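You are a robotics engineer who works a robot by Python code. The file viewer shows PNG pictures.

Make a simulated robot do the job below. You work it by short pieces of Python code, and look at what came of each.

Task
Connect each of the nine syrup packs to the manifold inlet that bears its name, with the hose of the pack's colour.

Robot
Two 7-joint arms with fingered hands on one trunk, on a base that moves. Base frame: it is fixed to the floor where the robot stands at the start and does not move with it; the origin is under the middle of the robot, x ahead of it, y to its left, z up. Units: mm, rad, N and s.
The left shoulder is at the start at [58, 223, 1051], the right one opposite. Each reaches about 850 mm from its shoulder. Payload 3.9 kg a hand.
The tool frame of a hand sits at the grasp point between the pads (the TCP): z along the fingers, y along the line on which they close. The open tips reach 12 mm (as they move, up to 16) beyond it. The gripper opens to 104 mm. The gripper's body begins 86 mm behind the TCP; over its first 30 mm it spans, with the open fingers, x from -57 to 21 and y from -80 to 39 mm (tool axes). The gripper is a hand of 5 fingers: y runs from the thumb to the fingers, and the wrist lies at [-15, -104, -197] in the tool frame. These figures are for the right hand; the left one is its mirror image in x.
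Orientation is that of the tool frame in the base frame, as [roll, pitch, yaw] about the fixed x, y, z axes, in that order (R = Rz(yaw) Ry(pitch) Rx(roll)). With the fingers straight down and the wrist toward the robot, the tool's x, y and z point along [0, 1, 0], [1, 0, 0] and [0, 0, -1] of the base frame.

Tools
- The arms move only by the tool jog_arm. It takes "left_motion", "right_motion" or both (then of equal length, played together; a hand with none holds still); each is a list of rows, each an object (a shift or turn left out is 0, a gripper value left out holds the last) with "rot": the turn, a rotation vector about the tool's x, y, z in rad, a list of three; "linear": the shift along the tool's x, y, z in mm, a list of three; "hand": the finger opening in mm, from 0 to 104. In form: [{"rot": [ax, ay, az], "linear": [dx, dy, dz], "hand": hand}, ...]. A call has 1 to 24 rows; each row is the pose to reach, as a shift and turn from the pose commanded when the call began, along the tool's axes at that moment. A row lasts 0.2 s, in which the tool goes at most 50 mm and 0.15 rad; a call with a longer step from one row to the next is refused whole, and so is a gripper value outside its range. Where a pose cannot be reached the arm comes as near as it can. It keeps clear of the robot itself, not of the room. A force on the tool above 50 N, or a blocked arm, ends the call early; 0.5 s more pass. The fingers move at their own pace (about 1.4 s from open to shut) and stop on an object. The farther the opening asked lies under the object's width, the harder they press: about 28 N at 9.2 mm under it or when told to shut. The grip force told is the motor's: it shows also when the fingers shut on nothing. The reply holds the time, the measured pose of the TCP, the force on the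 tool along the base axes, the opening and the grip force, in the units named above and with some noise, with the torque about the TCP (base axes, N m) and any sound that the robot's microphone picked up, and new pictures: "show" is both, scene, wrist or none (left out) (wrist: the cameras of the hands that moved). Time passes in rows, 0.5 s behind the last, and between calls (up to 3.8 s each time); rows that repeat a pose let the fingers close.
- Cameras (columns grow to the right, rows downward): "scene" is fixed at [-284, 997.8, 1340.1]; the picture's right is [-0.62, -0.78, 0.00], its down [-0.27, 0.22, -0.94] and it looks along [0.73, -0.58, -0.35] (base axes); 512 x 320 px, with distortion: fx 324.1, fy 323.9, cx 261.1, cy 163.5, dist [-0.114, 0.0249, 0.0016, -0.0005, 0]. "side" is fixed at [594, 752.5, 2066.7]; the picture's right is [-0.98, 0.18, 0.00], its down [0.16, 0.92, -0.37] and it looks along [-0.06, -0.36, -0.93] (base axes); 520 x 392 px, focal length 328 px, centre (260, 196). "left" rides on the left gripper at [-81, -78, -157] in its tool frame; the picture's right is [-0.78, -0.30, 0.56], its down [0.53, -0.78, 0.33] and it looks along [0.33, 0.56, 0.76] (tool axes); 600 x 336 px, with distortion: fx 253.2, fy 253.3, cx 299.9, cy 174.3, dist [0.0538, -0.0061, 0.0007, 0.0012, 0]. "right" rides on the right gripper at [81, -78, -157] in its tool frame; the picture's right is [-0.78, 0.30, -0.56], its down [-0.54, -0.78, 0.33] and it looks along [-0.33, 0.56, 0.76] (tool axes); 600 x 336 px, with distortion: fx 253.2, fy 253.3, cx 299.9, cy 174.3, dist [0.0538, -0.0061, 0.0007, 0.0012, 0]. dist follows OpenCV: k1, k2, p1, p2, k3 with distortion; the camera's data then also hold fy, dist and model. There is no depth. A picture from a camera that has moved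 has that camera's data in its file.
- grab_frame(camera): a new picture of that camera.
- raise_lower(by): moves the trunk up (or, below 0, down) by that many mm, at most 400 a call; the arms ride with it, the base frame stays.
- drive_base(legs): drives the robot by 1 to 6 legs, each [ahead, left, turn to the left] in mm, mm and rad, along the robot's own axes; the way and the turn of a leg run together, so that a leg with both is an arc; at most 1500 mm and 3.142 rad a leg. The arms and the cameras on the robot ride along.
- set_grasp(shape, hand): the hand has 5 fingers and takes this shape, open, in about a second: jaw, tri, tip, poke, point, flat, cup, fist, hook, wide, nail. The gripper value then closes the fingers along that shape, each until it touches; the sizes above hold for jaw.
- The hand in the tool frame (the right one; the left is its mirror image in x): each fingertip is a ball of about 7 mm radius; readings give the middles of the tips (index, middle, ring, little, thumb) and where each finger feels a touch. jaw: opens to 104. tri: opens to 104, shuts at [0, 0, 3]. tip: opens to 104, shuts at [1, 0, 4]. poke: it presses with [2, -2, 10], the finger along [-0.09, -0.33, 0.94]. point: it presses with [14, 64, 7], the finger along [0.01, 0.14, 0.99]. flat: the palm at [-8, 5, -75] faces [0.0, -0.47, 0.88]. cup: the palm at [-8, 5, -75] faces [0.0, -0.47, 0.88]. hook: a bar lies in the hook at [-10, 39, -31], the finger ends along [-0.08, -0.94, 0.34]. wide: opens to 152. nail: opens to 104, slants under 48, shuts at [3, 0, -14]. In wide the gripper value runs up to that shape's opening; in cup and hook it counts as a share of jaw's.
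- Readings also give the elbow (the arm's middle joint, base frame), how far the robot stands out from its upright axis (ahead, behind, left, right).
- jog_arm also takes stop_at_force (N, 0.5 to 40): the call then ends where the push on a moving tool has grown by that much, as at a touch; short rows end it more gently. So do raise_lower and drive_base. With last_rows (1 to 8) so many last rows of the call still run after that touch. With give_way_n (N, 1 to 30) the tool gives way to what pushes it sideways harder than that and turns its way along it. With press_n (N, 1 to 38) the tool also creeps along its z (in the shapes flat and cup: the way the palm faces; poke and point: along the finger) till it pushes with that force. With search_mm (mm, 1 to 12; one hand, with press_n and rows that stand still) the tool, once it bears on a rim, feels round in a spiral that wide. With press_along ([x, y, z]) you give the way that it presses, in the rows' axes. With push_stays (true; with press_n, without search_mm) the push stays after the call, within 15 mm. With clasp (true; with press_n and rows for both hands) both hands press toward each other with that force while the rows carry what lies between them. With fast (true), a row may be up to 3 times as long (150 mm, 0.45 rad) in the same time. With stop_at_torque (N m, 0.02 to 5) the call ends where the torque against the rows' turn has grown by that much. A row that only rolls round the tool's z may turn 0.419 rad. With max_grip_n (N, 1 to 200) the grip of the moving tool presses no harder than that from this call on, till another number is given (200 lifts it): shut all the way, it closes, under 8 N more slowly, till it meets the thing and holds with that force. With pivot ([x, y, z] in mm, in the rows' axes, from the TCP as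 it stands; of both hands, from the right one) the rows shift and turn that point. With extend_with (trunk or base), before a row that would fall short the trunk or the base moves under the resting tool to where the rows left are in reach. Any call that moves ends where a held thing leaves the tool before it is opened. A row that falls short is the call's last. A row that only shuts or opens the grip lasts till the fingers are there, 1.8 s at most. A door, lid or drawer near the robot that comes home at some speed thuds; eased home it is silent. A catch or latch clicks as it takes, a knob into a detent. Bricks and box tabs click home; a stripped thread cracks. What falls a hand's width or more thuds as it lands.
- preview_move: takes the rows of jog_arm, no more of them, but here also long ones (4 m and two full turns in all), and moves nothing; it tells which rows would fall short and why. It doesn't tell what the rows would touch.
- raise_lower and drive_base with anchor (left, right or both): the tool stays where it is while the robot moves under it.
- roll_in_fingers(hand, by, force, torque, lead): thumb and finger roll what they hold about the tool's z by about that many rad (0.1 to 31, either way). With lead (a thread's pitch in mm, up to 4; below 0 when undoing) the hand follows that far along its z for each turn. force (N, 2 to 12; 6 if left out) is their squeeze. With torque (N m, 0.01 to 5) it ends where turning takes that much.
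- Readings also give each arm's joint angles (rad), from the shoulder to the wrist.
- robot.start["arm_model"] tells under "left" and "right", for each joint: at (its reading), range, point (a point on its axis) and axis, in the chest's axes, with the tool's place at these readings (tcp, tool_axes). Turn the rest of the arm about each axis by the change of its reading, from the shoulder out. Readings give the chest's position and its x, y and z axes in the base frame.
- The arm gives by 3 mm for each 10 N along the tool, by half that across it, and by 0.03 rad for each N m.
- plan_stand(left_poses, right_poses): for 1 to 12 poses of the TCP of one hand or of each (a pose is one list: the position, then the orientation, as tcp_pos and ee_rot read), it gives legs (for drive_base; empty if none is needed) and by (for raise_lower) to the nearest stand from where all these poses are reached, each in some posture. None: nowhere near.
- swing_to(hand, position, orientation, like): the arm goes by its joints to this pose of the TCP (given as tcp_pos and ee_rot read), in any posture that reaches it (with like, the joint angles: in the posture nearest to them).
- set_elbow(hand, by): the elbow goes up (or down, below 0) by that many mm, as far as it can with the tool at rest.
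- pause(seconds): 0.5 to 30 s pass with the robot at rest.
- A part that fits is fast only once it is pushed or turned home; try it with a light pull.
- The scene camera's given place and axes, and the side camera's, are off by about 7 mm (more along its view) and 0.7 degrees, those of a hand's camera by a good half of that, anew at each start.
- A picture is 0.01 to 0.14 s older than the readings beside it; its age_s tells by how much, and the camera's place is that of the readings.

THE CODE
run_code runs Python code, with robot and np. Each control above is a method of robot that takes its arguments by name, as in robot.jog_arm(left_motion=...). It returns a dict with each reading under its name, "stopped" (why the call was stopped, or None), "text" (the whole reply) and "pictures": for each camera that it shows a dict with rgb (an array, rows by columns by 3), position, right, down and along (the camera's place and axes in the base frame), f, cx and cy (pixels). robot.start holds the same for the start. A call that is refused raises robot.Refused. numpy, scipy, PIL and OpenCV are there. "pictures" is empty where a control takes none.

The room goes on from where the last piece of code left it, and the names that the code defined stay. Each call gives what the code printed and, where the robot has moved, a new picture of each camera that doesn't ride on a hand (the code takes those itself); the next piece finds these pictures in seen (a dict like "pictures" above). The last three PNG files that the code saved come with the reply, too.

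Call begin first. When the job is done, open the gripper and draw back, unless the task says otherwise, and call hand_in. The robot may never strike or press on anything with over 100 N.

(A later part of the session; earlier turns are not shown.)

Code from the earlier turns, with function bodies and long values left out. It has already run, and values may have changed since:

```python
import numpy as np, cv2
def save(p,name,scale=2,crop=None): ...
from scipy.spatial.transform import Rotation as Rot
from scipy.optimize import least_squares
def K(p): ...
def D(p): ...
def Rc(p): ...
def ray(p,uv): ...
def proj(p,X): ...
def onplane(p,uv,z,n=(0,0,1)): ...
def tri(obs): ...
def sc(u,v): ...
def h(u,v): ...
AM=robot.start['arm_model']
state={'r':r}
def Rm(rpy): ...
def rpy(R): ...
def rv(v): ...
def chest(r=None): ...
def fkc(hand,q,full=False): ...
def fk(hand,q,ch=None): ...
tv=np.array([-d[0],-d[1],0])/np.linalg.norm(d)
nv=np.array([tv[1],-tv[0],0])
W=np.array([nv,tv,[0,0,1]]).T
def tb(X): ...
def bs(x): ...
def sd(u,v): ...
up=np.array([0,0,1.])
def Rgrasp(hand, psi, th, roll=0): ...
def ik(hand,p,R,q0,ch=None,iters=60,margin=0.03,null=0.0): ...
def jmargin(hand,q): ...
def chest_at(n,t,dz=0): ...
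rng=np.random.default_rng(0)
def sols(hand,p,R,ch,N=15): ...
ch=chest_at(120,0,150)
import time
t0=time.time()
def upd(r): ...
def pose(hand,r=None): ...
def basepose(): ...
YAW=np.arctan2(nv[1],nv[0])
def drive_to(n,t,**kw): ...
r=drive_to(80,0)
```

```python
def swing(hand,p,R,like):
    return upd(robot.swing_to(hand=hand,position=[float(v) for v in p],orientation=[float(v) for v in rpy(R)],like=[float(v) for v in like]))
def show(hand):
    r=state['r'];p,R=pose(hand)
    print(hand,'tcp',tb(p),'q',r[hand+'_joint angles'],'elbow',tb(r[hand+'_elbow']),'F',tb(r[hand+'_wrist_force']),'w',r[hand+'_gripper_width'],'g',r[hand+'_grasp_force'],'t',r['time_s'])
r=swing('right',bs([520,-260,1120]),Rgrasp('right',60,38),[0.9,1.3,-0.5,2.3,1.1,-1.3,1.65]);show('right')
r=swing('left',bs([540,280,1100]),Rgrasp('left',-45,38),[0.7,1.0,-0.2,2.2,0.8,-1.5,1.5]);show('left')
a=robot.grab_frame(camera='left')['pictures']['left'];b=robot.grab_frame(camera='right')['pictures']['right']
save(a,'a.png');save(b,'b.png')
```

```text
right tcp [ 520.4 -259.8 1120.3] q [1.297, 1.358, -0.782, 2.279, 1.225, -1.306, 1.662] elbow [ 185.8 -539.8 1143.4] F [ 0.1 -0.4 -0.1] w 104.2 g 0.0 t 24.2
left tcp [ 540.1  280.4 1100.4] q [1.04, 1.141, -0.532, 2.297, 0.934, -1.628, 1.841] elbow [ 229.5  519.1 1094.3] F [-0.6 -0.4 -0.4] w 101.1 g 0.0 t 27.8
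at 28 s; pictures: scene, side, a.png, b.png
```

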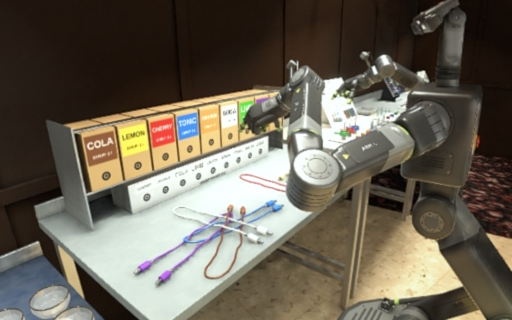

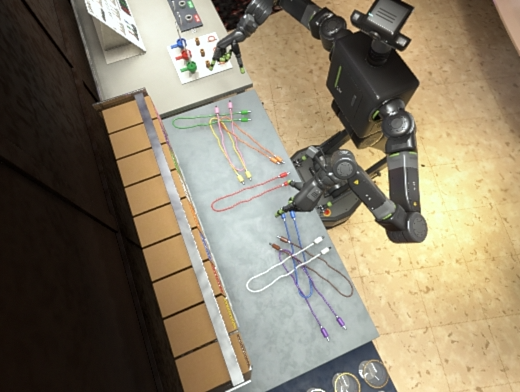

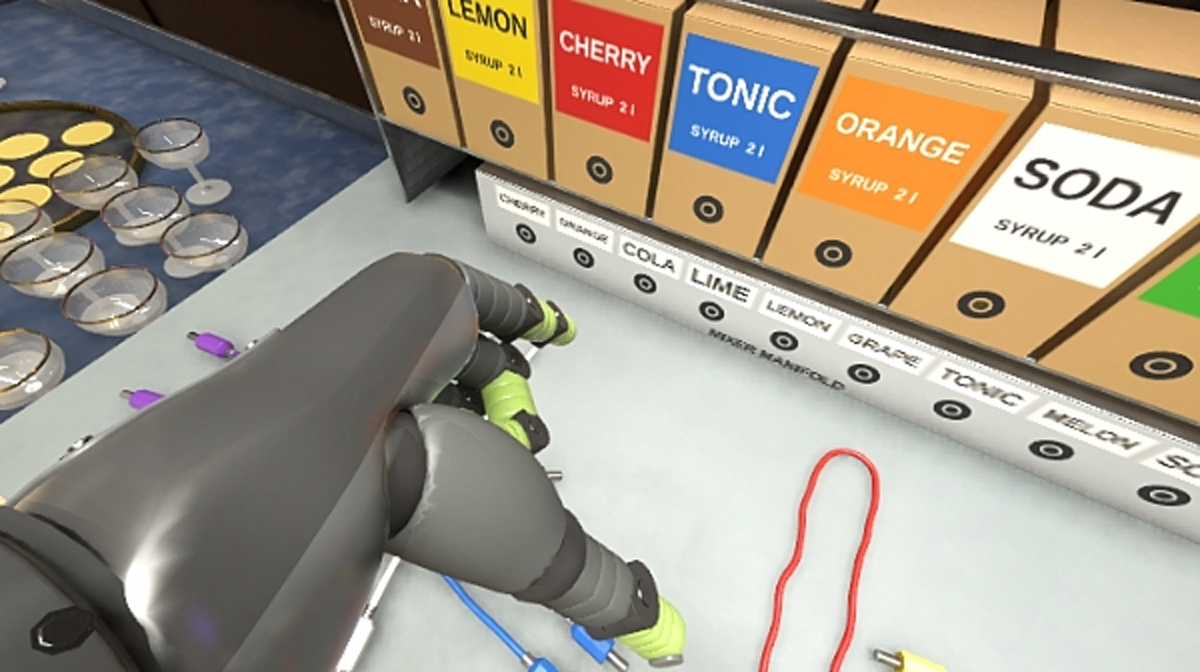

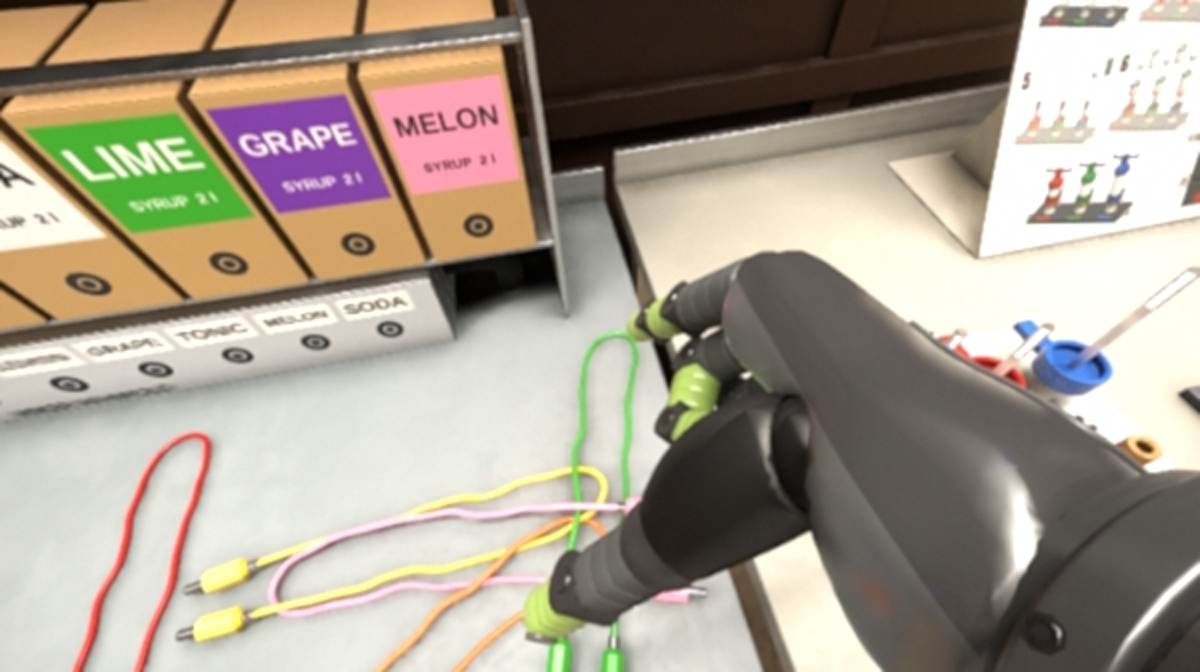

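```python
def mkrows(hand,wps,hands=None,step=40,rstep=0.12,start=None):
    p0,R0=start or pose(hand); rows=[];pp,Rp=p0,R0
    for p,R in wps:
        w=Rot.from_matrix(Rp.T@R).as_rotvec()
        k=int(max(1,np.ceil(np.linalg.norm(p-pp)/step),np.ceil(np.linalg.norm(w)/rstep)))
        for i in range(1,k+1):
            rows.append((pp+(p-pp)*i/k,Rp@rv(w*i/k)))
        pp,Rp=p,R
    return rows
def rel(start,rows,w=None):
    p0,R0=start;out=[]
    for p,R in rows:
        d={'linear':[float(v) for v in R0.T@(p-p0)],'rot':[float(v) for v in Rot.from_matrix(R0.T@R).as_rotvec()]}
        if w is not None:d['hand']=float(w)
        out.append(d)
    return out
def path(hand,wps,w=None,step=40,rstep=0.12,hold=0,**kw):
    rows=mkrows(hand,wps,step=step,rstep=rstep); rows+= [rows[-1]]*hold
    nch=int(np.ceil(len(rows)/22)); sz=int(np.ceil(len(rows)/nch))
    for i in range(0,len(rows),sz):
        r=upd(robot.jog_arm(**{hand+'_motion':rel(pose(hand),rows[i:i+sz],w)},**kw))
        if r.get('stopped'): break
    p,R=pose(hand);e=np.linalg.norm(p-wps[-1][0]);ea=np.linalg.norm(Rot.from_matrix(R.T@wps[-1][1]).as_rotvec())
    if e>3 or ea>0.03: print('  !! off target',round(e,1),round(ea,3))
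    return r
def goto(hand,p,R=None,**kw):
    return path(hand,[(np.array(p,float),pose(hand)[1] if R is None else R)],**kw)
def snap(hand):
    p=dict(robot.grab_frame(camera=hand)['pictures'][hand]); p['hand']=hand; return p
calL=[a]
views=[([700,280,1020],-45,38),([740,280,960],0,38),([740,150,960],-30,45),([720,50,1000],-60,30)]
for p,psi,th in views:
    r=goto('left',bs(p),Rgrasp('left',psi,th),w=40,hold=1);show('left')
    calL.append(snap('left'))
save(calL[1],'a.png');save(calL[2],'b.png');save(calL[4],'c.png')
```

```text
left tcp [ 701.2  279.7 1020.9] q [1.059, 0.824, -0.73, 1.733, 0.646, -1.333, 1.62] elbow [ 301.2  457.6 1046.5] F [ 0.4 -0.2  0.3] w 40.7 g 0.2 t 29.4
left tcp [740.3 279.6 959.5] q [1.11, 0.428, -0.871, 1.389, 0.08, -1.778, 2.239] elbow [ 372.5  347.4 1019.1] F [ 0.3  0.3 -0.3] w 39.7 g 0.0 t 31.5
left tcp [739.3 149.2 959.8] q [1.044, 0.435, -0.939, 1.593, 0.141, -1.463, 2.117] elbow [ 359.6  350.4 1003.7] F [-0.7  0.6  0.1] w 39.7 g 0.1 t 33.7
left tcp [719.8  51.2 998.4] q [1.244, 0.335, -0.976, 1.494, 0.545, -1.424, 1.571] elbow [ 396.5  318.2 1050.7] F [0.3 0.8 0.9] w 39.7 g 0.2 t 35.3
at 35 s; pictures: scene, side, a.png, b.png, c.png
```

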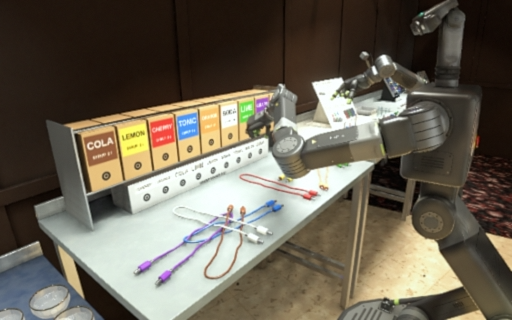

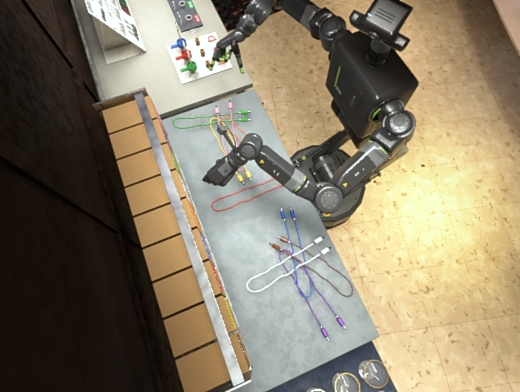

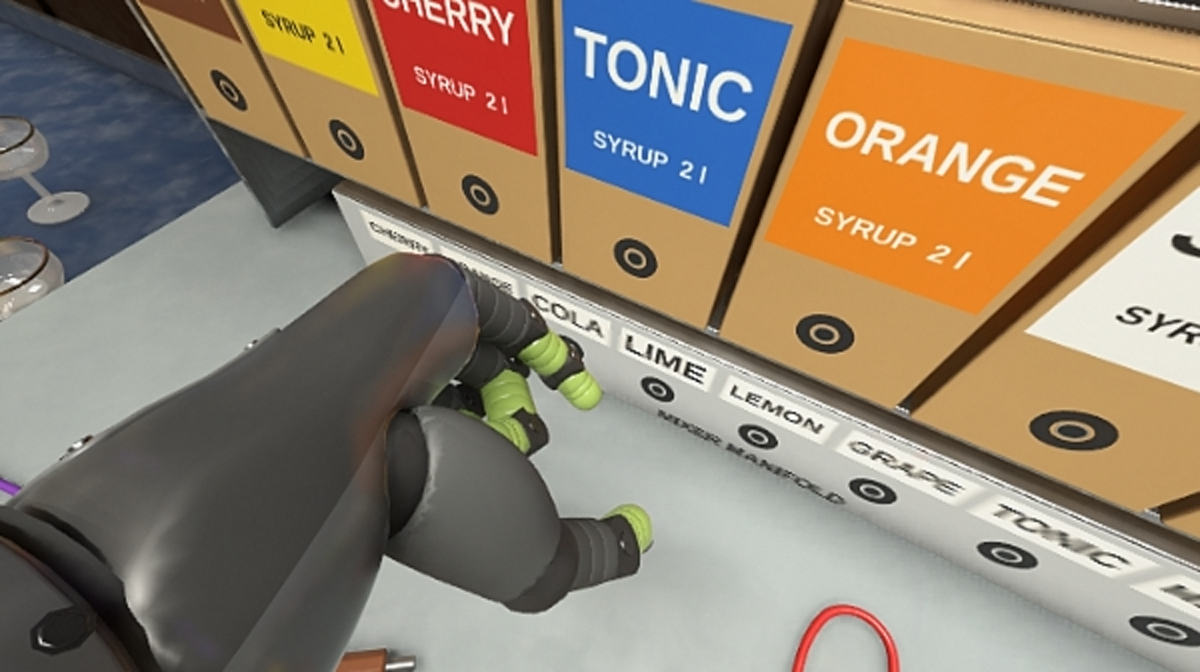

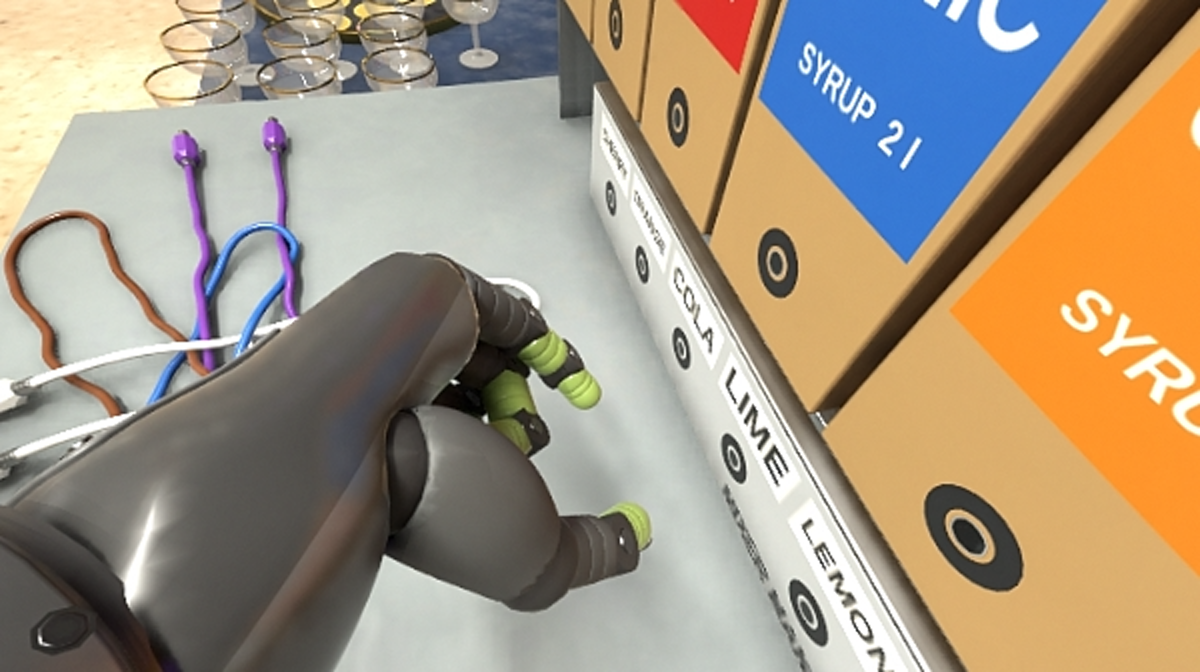

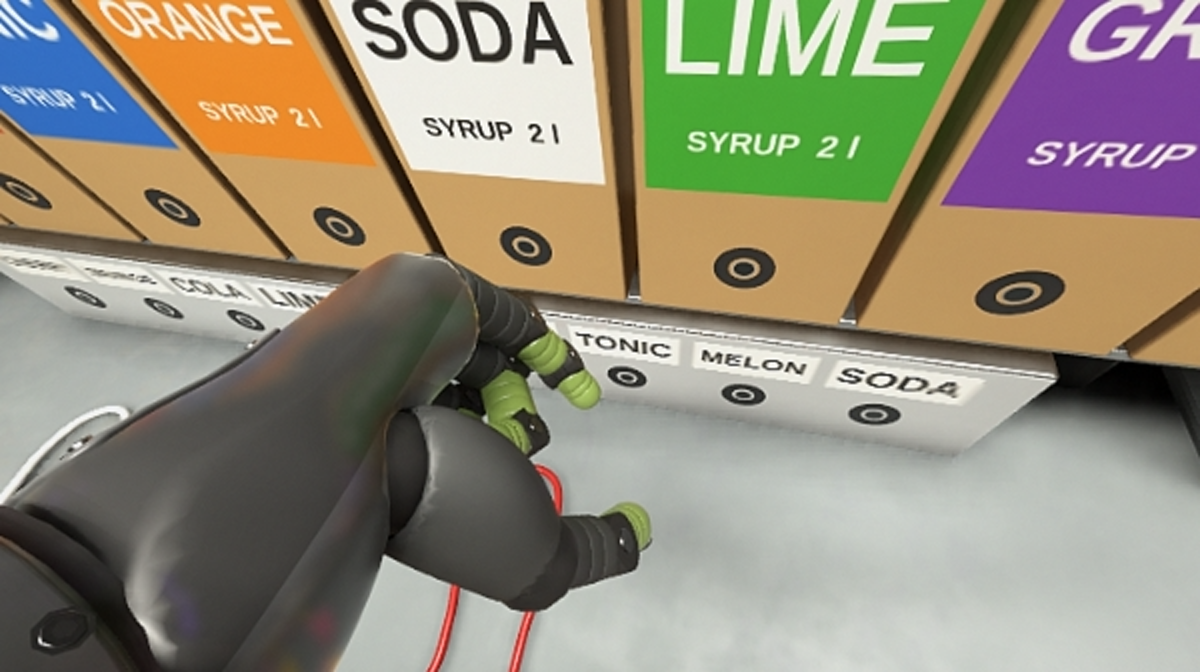

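```python
PACKS=['COLA','LEMON','CHERRY','TONIC','ORANGE','SODA','LIME','GRAPE','MELON']
MANS=['CHERRY','ORANGE','COLA','LIME','LEMON','GRAPE','TONIC','MELON','SODA']
SOCK={}
for i,nm in enumerate(PACKS): SOCK['p'+nm]=bs([835,322+(3-i)*108.7,985])
for i,nm in enumerate(MANS): SOCK['m'+nm]=bs([835,519-i*76.9,870])
def warp(p,c,ex,ey,hw,hh,res):
    xs=np.arange(-hw,hw+1e-6,res);ys=np.arange(-hh,hh+1e-6,res)
    G=np.array(c)[None,None]+xs[None,:,None]*np.array(ex)+ys[:,None,None]*np.array(ey)
    cc=(G-p['position'])@Rc(p);zz=cc[...,2];x=cc[...,0]/zz;y=cc[...,1]/zz
    k1,k2,p1,p2,k3=D(p);r2=x*x+y*y;f=1+k1*r2+k2*r2*r2
    xd=x*f+2*p1*x*y+p2*(r2+2*x*x);yd=y*f+p1*(r2+2*y*y)+2*p2*x*y
    u=xd*p['f']+p['cx'];v=yd*p.get('fy',p['f'])+p['cy']
    bad=(zz<=1)|(r2>3);u[bad]=-100;v[bad]=-100
    return cv2.remap(p['rgb'],u.astype(np.float32),v.astype(np.float32),cv2.INTER_CUBIC)
tiles=[]
for p,k in((calL[2],'pORANGE'),(calL[4],'pLIME'),(calL[1],'mLEMON'),(calL[4],'mMELON')):
    tiles.append(warp(p,SOCK[k],-tv,-up,25,25,0.2))
save(np.hstack(tiles),'a.png',1)
g=cv2.cvtColor(tiles[0],cv2.COLOR_RGB2GRAY)
```

```text
at 35 s; pictures: a.png
```

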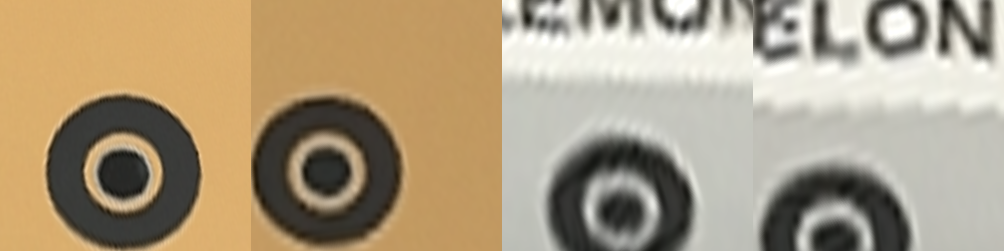

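```python
def ringT(res,s=1.0,hw=17):
    xs=np.arange(-hw,hw+1e-6,res);r_=np.hypot(*np.meshgrid(xs,xs))/s
    T=np.ones_like(r_);T[(r_<15)&(r_>8)]=0;T[r_<4.7]=0
    return cv2.GaussianBlur(T.astype(np.float32),(0,0),0.8/res)
def findsock(p,X,win=22,res=0.4):
    uv=proj(p,X)
    if (np.array(X)-p['position'])@p['along']<30 or not(8<uv[0]<p['rgb'].shape[1]-8 and 8<uv[1]<p['rgb'].shape[0]-8): return None
    hw=17+win-((17+win)%res); im=warp(p,X,-tv,-up,hw,hw,res);g=im[...,:2].mean(2).astype(np.float32)
    best=None
    for s in(0.95,1.0,1.05):
        T=ringT(res,s,16.8);m=cv2.matchTemplate(g,T,cv2.TM_CCOEFF_NORMED);_,mx,_,(i,j)=cv2.minMaxLoc(m)
        if best is None or mx>best[0]: best=(mx,i,j,m,T.shape[0])
    mx,i,j,m,ts=best
    if not(0<i<m.shape[1]-1 and 0<j<m.shape[0]-1):return None
    di=(m[j,i-1]-m[j,i+1])/(2*(m[j,i-1]-2*m[j,i]+m[j,i+1]));dj=(m[j-1,i]-m[j+1,i])/(2*(m[j-1,i]-2*m[j,i]+m[j+1,i]))
    Y=np.array(X)-tv*((i+di+(ts-1)/2)*res-hw)-up*((j+dj+(ts-1)/2)*res-hw)
    return mx,Y,proj(p,Y)
CAL={'left':np.zeros(6),'right':np.zeros(6)}
def corr(p,x=None):
    if 'raw' in p: p=p['raw']
    x=CAL[p['hand']] if x is None else x
    q=dict(p);q['raw']=p;R=Rc(p);U,_,Vt=np.linalg.svd(R);R=U@Vt
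    q['position']=p['position']+R@x[:3];R2=R@rv(x[3:]/1000);q['right'],q['down'],q['along']=R2.T
    return q
calL[0]=dict(calL[0]);calL[0]['hand']='left'
def collect(pics,win=22,thr=0.72):
    obs=[]
    for ii,p in enumerate(pics):
        pc=corr(p)
        for k,X in SOCK.items():
            f=findsock(pc,X,win)
            if f and f[0]>thr: obs.append((ii,k,f[2],f[0],tb(f[1])))
    return obs
obsL=collect(calL)
for k in SOCK:
    o=[(calL[i],uv) for i,kk,uv,_,_ in obsL if kk==k]
    if len(o)>1:
        X,e=tri(o);print(k,tb(X),e)
```

```text
pCOLA [822.8 633.9 999.8] [0.9, 0.9]
pLEMON [821.4 529.7 999.3] [1.0, 1.0]
pCHERRY [824.  427.9 995. ] [1.6, 1.1, 0.9]
pTONIC [820.2 320.8 996.2] [2.1, 0.6, 2.3, 1.7]
pORANGE [817.6 214.7 996.8] [2.4, 0.7, 2.6, 1.2]
pSODA [814.2 111.  998.4] [1.7, 0.7, 2.5, 1.3]
pLIME [814.    7.6 998.5] [0.1, 0.1]
mCOLA [822.7 366.3 879.9] [2.0, 2.0]
mLIME [812.2 290.1 892. ] [0.8, 0.8]
mLEMON [817.1 215.9 882.5] [2.3, 0.4, 1.8]
mGRAPE [816.1 140.7 882.2] [2.4, 0.4, 2.0]
mTONIC [813.3  66.9 884.9] [1.8, 0.7, 2.8, 1.2]
at 35 s; pictures: none, as the robot has not moved
```

```python
for i,nm in enumerate(PACKS): SOCK['p'+nm]=bs([818,320+(3-i)*104.5,997])
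for i,nm in enumerate(MANS): SOCK['m'+nm]=bs([818,515-i*75,882])
views=[([700,50,930],-60,55),([640,200,1000],-90,35),([660,400,950],-60,60),([700,480,980],-45,25),([720,480,930],-15,45),([600,330,1050],-70,45)]
for p,psi,th in views:
    r=goto('left',bs(p),Rgrasp('left',psi,th),w=40,hold=1);show('left')
    calL.append(snap('left'))
b=dict(b);b['hand']='right';calR=[b]
views=[([640,-150,1020],60,38),([700,-100,950],30,45),([720,-20,940],5,42),([680,30,950],60,58),([680,-60,1020],45,25),([620,-60,1000],90,38),([560,-150,1080],70,45)]
for p,psi,th in views:
    r=goto('right',bs(p),Rgrasp('right',psi,th),w=40,hold=1);show('right')
    calR.append(snap('right'))
save(calL[-2],'a.png');save(calR[3],'b.png');save(calR[6],'c.png')
```

```text
left tcp [699.4  51.4 931.9] q [0.86, 0.478, -0.894, 1.688, 0.278, -0.939, 1.878] elbow [322.4 361.2 960.9] F [-0.  -1.   0.4] w 39.7 g 0.1 t 36.7
left tcp [ 641.1  199.2 1000.4] q [1.157, 0.949, -0.941, 1.702, 1.347, -0.974, 0.843] elbow [ 287.   482.  1076.8] F [0.2 0.5 0.7] w 39.7 g 0.1 t 39.3
left tcp [659.  398.8 949.6] q [0.691, 1.25, -0.766, 1.524, 1.761, -0.34, 0.745] elbow [ 180.3  531.9 1073.1] F [-0.8 -0.1 -0.7] w 39.7 g 0.1 t 41.8
left tcp [700.5 480.4 978.6] q [1.222, 1.075, -0.972, 1.326, 0.986, -1.07, 1.164] elbow [ 260.9  506.4 1100.9] F [ 0.4 -0.5 -0.8] w 39.7 g 0.1 t 43.5
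  !! off target 3.0 0.006
left tcp [719.9 483.  930.7] q [0.981, 1.026, -0.941, 1.459, 0.419, -1.03, 2.135] elbow [ 251.6  497.2 1063.9] F [ 0.5 -0.3 -0.1] w 39.7 g 0.0 t 45.8
  !! off target 3.4 0.011
left tcp [ 599.6  326.7 1050.9] q [1.056, 1.374, -0.862, 1.878, 1.438, -0.778, 1.119] elbow [ 175.5  544.  1126.3] F [ 0.1 -0.5 -0.4] w 39.7 g 0.0 t 48.6
right tcp [ 641.  -150.8 1018.9] q [1.196, 0.838, -1.002, 1.974, 0.731, -1.293, 1.765] elbow [ 314.4 -452.7 1070.5] F [-0.2  0.6  0. ] w 39.4 g 0.1 t 51.0
right tcp [ 700.4 -100.3  951.7] q [1.11, 0.44, -1.133, 1.71, 0.182, -1.581, 2.313] elbow [ 370.3 -340.2 1018.8] F [-0.1  0.3  0. ] w 39.4 g 0.1 t 52.7
right tcp [718.3 -19.7 939.1] q [1.223, -0.052, -1.189, 1.129, 0.079, -1.869, 2.564] elbow [ 405.2 -182.6 1038.7] F [-0.1 -0.1 -0.1] w 39.4 g 0.0 t 54.3
right tcp [678.7  30.4 949.5] q [1.096, 0.44, -1.26, 1.719, 0.161, -1.0, 2.307] elbow [ 369.3 -343.1 1013.1] F [-0.7  0.7  0.1] w 39.4 g 0.1 t 56.5
right tcp [ 682.7  -59.3 1019.2] q [1.471, 0.37, -1.248, 1.6, 0.67, -1.695, 1.965] elbow [ 415.  -320.8 1118.3] F [-0.3 -0.5  0.6] w 39.4 g 0.0 t 58.0
right tcp [ 620.9  -60.  1000.9] q [1.278, 0.766, -1.143, 1.841, 1.077, -0.96, 1.293] elbow [ 339.9 -435.  1082.2] F [ 1.   0.4 -0.3] w 39.4 g 0.1 t 60.0
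  !! off target 4.4 0.007
right tcp [ 559.3 -153.9 1081.9] q [1.274, 1.096, -0.96, 2.232, 1.002, -1.143, 1.759] elbow [ 260.1 -502.4 1111.4] F [-1.3  0.5 -1.3] w 39.4 g 0.0 t 61.4
at 61 s; pictures: scene, side, a.png, b.png, c.png
```

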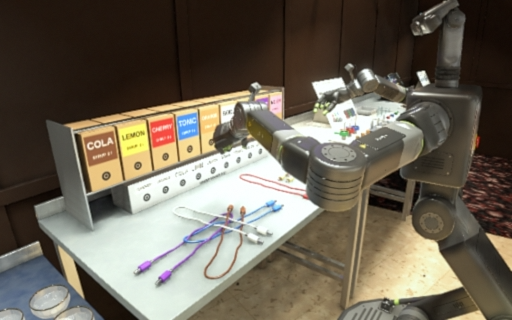

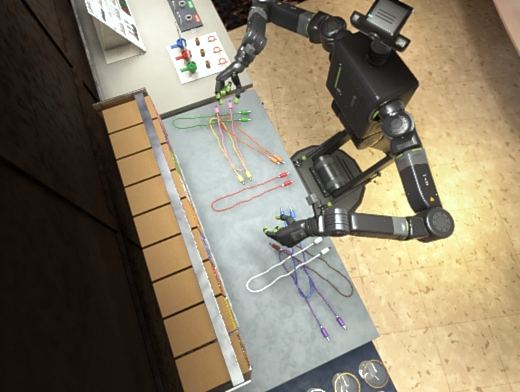

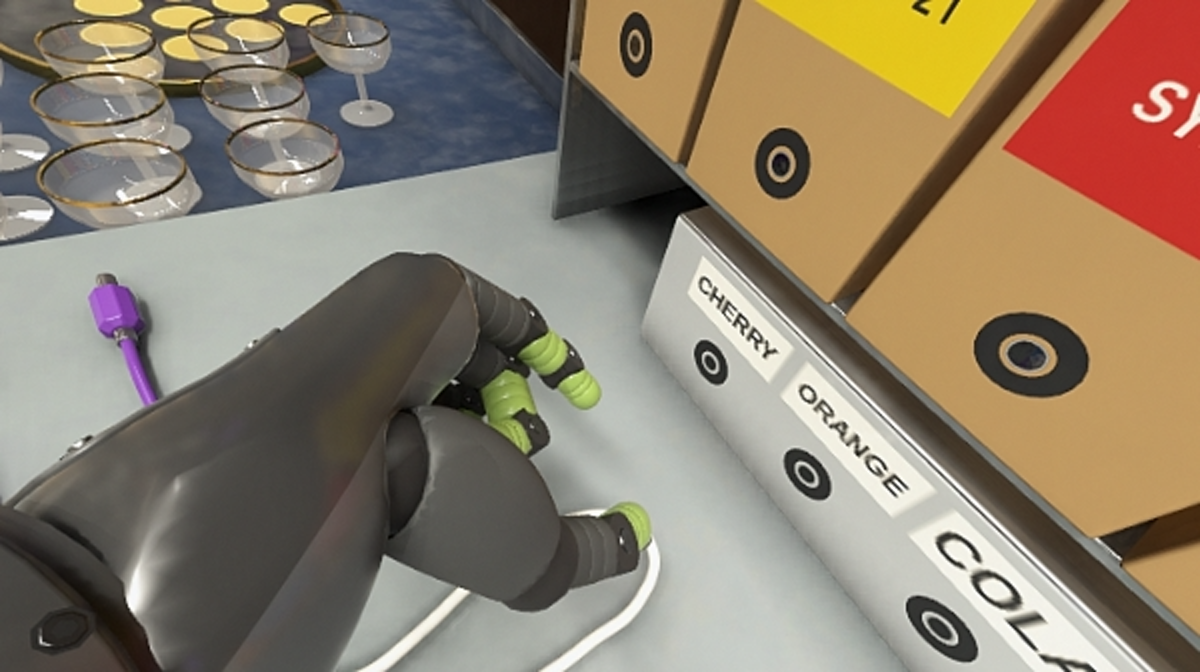

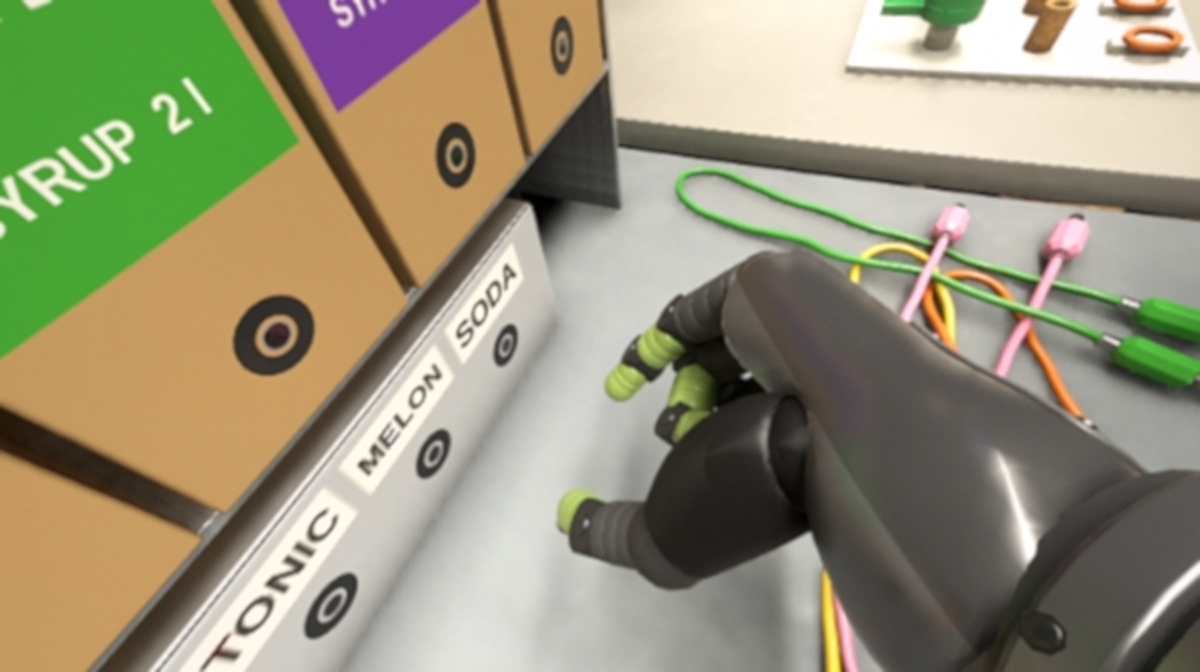

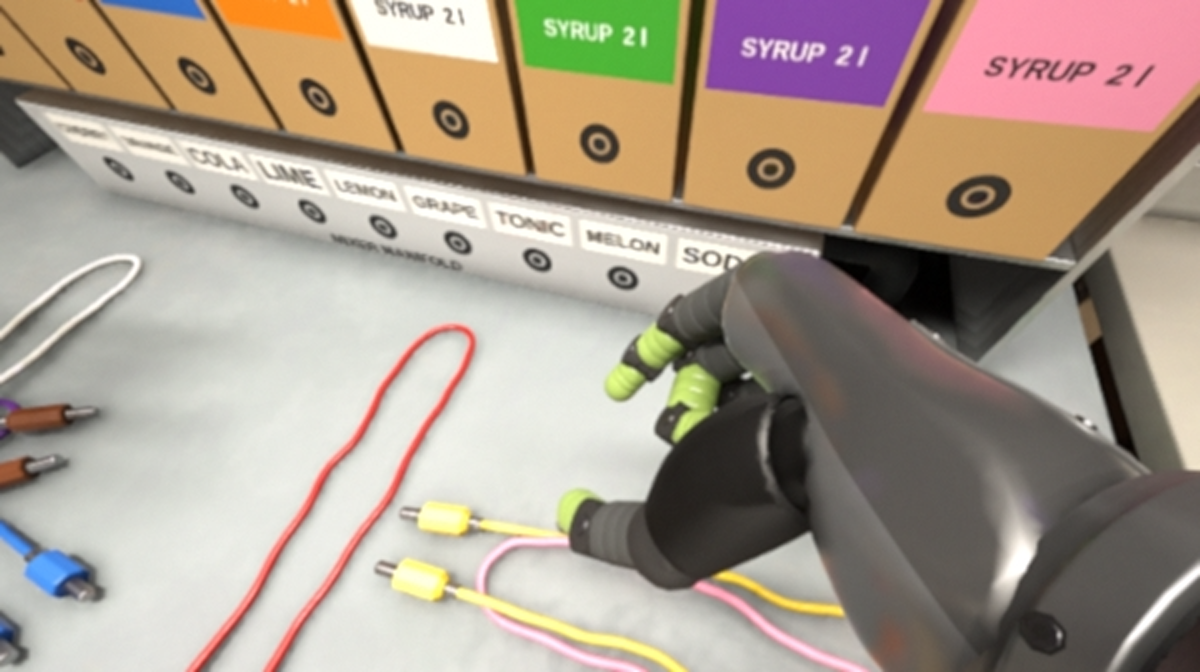

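```python
def bundle(pics,obs,verbose=True):
    keys=sorted(set(o[1] for o in obs if sum(1 for z in obs if z[1]==o[1])>=2)); obs=[o for o in obs if o[1] in keys]
    idx={k:i for i,k in enumerate(keys)}
    byp={}
    for o in obs: byp.setdefault(o[0],[]).append(o)
    NP=len(pics)
    def res(x,raw=False):
        X=x[12+6*NP:].reshape(-1,3);out=[]
        for ii,os_ in byp.items():
            p=pics[ii];c=x[:6] if p['hand']=='left' else x[6:12]
            pc=corr(p,c+x[12+6*ii:18+6*ii])
            uv=np.atleast_2d(proj(pc,[X[idx[o[1]]] for o in os_]))
            out.append((uv-np.array([o[2] for o in os_])).ravel())
        out=np.concatenate(out)
        if raw:return out
        return np.r_[out/0.25,x[:12]/np.array([5,5,5,8,8,8]*2),x[12:12+6*NP]/np.array([.3,.3,.3,1,1,1]*NP)]
    x0=np.r_[CAL['left'],CAL['right'],np.zeros(6*NP),np.concatenate([SOCK[k] for k in keys])]
    s=least_squares(res,x0,loss='soft_l1',max_nfev=25)
    x=s.x;e=res(x,True)
    cov=np.linalg.inv(s.jac.T@s.jac)
    if verbose: print('rms px',np.sqrt((e**2).mean()),'n',len(obs),'cal',x[:12],'sd',np.sqrt(np.diag(cov))[:12]);print('perview',x[12:12+6*NP].reshape(-1,6).std(0).round(2).tolist())
    return x[:6],x[6:12],{k:x[12+6*NP:].reshape(-1,3)[idx[k]] for k in keys}
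pics=calL+calR
for it in range(2):
    obs=collect(pics,win=20 if it==0 else 6,thr=0.75)
    cl,cr,SS=bundle(pics,obs);CAL['left'],CAL['right']=cl,cr;SOCK.update(SS)
for k in SOCK: print(k,tb(SOCK[k]),sum(1 for o in obs if o[1]==k))
```

```text
rms px 0.07040478263066775 n 180 cal [ 2.6 -2.   4.9 -3.8  0.3  1.5 -4.1  0.8 -0.7 -1.9 -1.7 -3.1] sd [0.4 0.5 0.6 1.  0.9 0.9 0.5 0.6 0.6 1.1 1.1 1. ]
perview [0.19, 0.28, 0.47, 0.83, 0.5, 0.52]
rms px 0.07091710440641492 n 189 cal [ 2.6 -2.   5.  -3.8  0.4  1.5 -4.1  0.8 -0.7 -1.9 -1.7 -3.1] sd [0.3 0.5 0.6 1.  0.9 0.9 0.4 0.6 0.6 1.1 1.1 1. ]
perview [0.2, 0.27, 0.48, 0.86, 0.5, 0.56]
pCOLA [828.3 634.8 994. ] 5
pLEMON [826.4 529.6 994.2] 5
pCHERRY [824.5 424.5 994.3] 8
pTONIC [822.7 319.6 994.3] 11
pORANGE [820.8 214.8 994.3] 11
pSODA [818.9 110.  994.4] 13
pLIME [817.2   5.4 994.4] 12
pGRAPE [815.6 -99.3 994.2] 12
pMELON [ 813.9 -204.   994.1] 8
mCHERRY [825.8 514.5 879.6] 8
mORANGE [824.6 439.6 879.6] 10
mCOLA [823.3 364.7 879.6] 11
mLIME [822.  289.8 879.6] 10
mLEMON [820.8 215.  879.5] 12
mGRAPE [819.5 140.1 879.6] 12
mTONIC [818.2  65.4 879.7] 16
mMELON [816.9  -9.4 879.7] 13
mSODA [815.8 -84.2 879.5] 12
at 61 s; pictures: none, as the robot has not moved
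```

```python
A=np.array(list(SOCK.values()))[:,:2];c=A.mean(0);_,_,Vt=np.linalg.svd(A-c);d=Vt[0]*np.sign(Vt[0][1])
tv=np.array([d[0],d[1],0]);nv=np.array([tv[1],-tv[0],0]);W=np.array([nv,tv,up]).T;YAW=np.arctan2(nv[1],nv[0]);print(np.degrees(YAW))
for k in SOCK: print(k,tb(SOCK[k]))
_snap=snap
def snap(hand):
    p=dict(robot.grab_frame(camera=hand)['pictures'][hand]); p['hand']=hand; return corr(p)
r=goto('right',bs([520,-280,1120]),Rgrasp('right',70,38));show('right')
r=goto('left',bs([520,250,1020]),Rgrasp('left',-120,38));show('left')
r=goto('left',bs([470,170,960]),Rgrasp('left',-175,38),hold=1);show('left')
v1=snap('left');save(v1,'a.png')
save(snap('right'),'b.png')
```

```text
12.934252669017633
pCOLA [817.3 648.9 994. ]
pLEMON [817.2 543.7 994.2]
pCHERRY [817.2 438.5 994.3]
pTONIC [817.1 333.6 994.3]
pORANGE [817.  228.8 994.3]
pSODA [816.9 124.  994.4]
pLIME [817.   19.4 994.4]
pGRAPE [817.2 -85.3 994.2]
pMELON [ 817.3 -190.1  994.1]
mCHERRY [816.9 528.6 879.6]
mORANGE [816.9 453.6 879.6]
mCOLA [817.  378.8 879.6]
mLIME [816.9 303.9 879.6]
mLEMON [817.  229.  879.5]
mGRAPE [816.9 154.2 879.6]
mTONIC [817.   79.4 879.7]
mMELON [817.    4.6 879.7]
mSODA [817.1 -70.2 879.5]
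  !! off target 3.0 0.006
right tcp [ 521.  -277.4 1119. ] q [1.333, 1.494, -0.873, 2.176, 1.456, -1.094, 1.333] elbow [ 155.2 -543.9 1158.6] F [ 0.5 -0.1  0.2] w 39.4 g 0.0 t 63.5
left tcp [ 521.6  249.8 1020.4] q [1.073, 1.152, -0.829, 1.707, 2.014, -1.183, 0.096] elbow [ 222.   521.5 1095.3] F [ 0.6 -0.4  0. ] w 39.7 g 0.0 t 65.7
left tcp [471.  171.8 960. ] q [1.162, 0.695, -0.979, 1.417, 2.082, -1.738, -0.513] elbow [ 333.9  427.9 1051.3] F [0.2 0.1 0.1] w 39.7 g 0.1 t 68.5
at 68 s; pictures: scene, side, a.png, b.png
```

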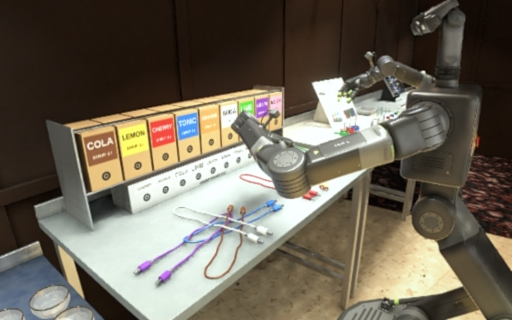

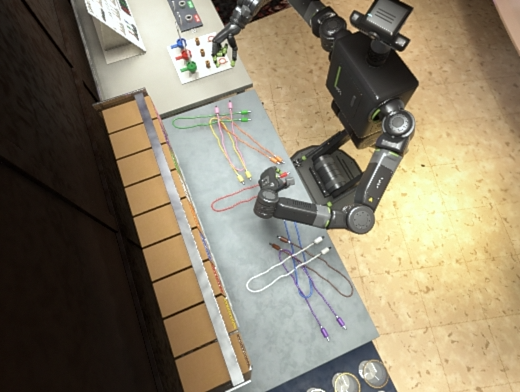

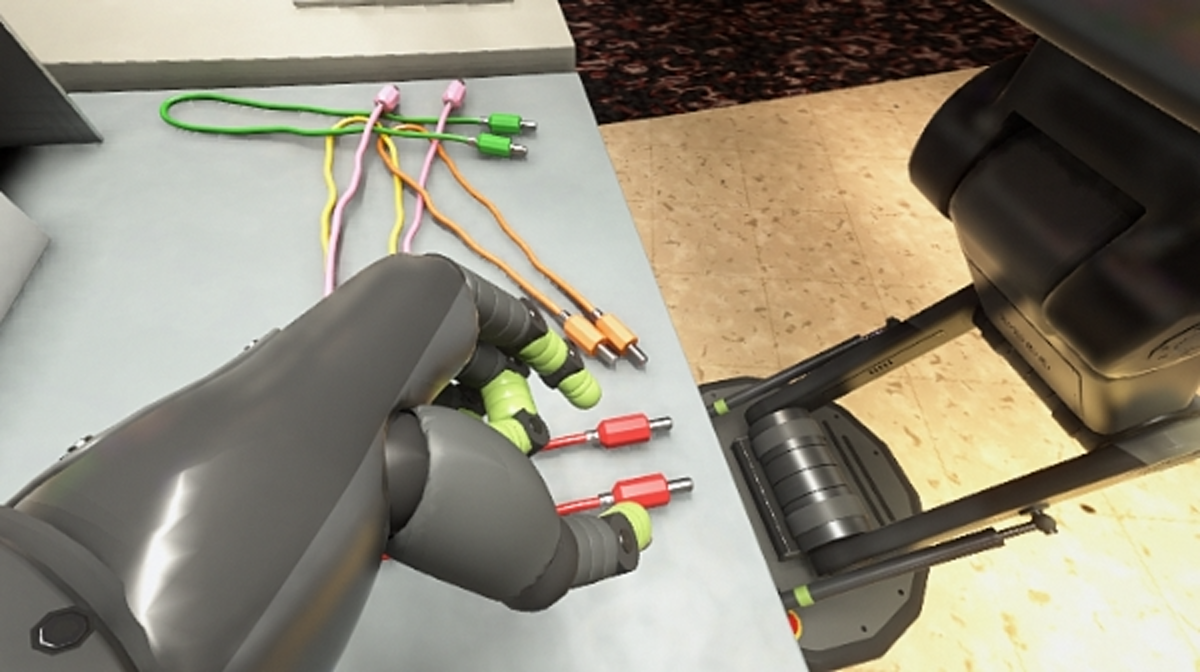

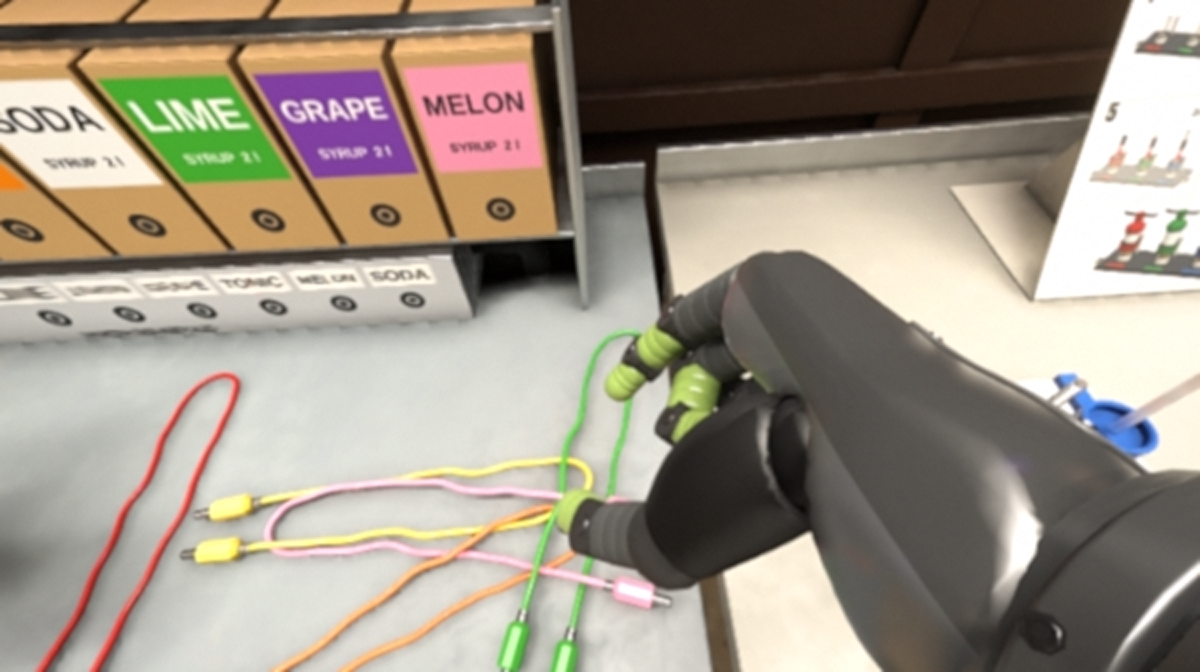

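```python
r=goto('left',bs([490,170,900]),Rgrasp('left',-175,30),hold=1);show('left')
v2=snap('left')
r=goto('left',bs([500,230,900]),Rgrasp('left',-150,38),hold=1);show('left')
v3=snap('left')
r=goto('left',bs([440,260,900]),Rgrasp('left',-100,38),hold=1);show('left')
v4=snap('left')
def crop(p,X,hw=50,hh=40,s=5):
    u,v=np.round(proj(p,X)).astype(int);im=np.pad(p['rgb'],((200,200),(200,200),(0,0)))
    u=np.clip(u,-200+hw,800-hw);v=np.clip(v,-200+hh,536-hh)
    return cv2.resize(im[v+200-hh:v+200+hh,u+200-hw:u+200+hw],None,fx=s,fy=s,interpolation=cv2.INTER_CUBIC),(u-hw,v-hh,s)
Xr=onplane(v1,h(635,460),845);print(tb(Xr))
cs=[crop(v,Xr,60,50,6) for v in(v1,v2,v3,v4)]
print([c[1] for c in cs])
save(np.vstack([np.hstack([cs[0][0],cs[1][0]]),np.hstack([cs[2][0],cs[3][0]])]),'a.png',1)
save(v4,'b.png')
save(snap('right'),'c.png')
```

```text
!! off target 3.1 0.005
left tcp [487.  170.8 899.6] q [1.087, 0.696, -1.007, 1.415, 1.946, -1.613, -0.679] elbow [ 322.7  427.7 1034.9] F [0.3 1.  0.1] w 39.7 g 0.1 t 69.3
left tcp [502.2 229.3 901.6] q [0.998, 0.901, -0.941, 1.415, 2.058, -1.438, -0.497] elbow [ 272.9  476.9 1044.1] F [-0.1  0.1  0.5] w 39.7 g 0.0 t 70.6
left tcp [440.8 259.3 899. ] q [0.593, 1.539, -0.927, 2.131, 1.831, -0.438, 0.295] elbow [ 113.9  552.7 1141.4] F [ 0.1  0.6 -0.5] w 39.7 g 0.0 t 73.7
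[434.3 133.  845. ]
[(np.int64(257), np.int64(180), 6), (np.int64(287), np.int64(148), 6), (np.int64(317), np.int64(130), 6), (np.int64(349), np.int64(151), 6)]
at 74 s; pictures: scene, side, a.png, b.png, c.png
```

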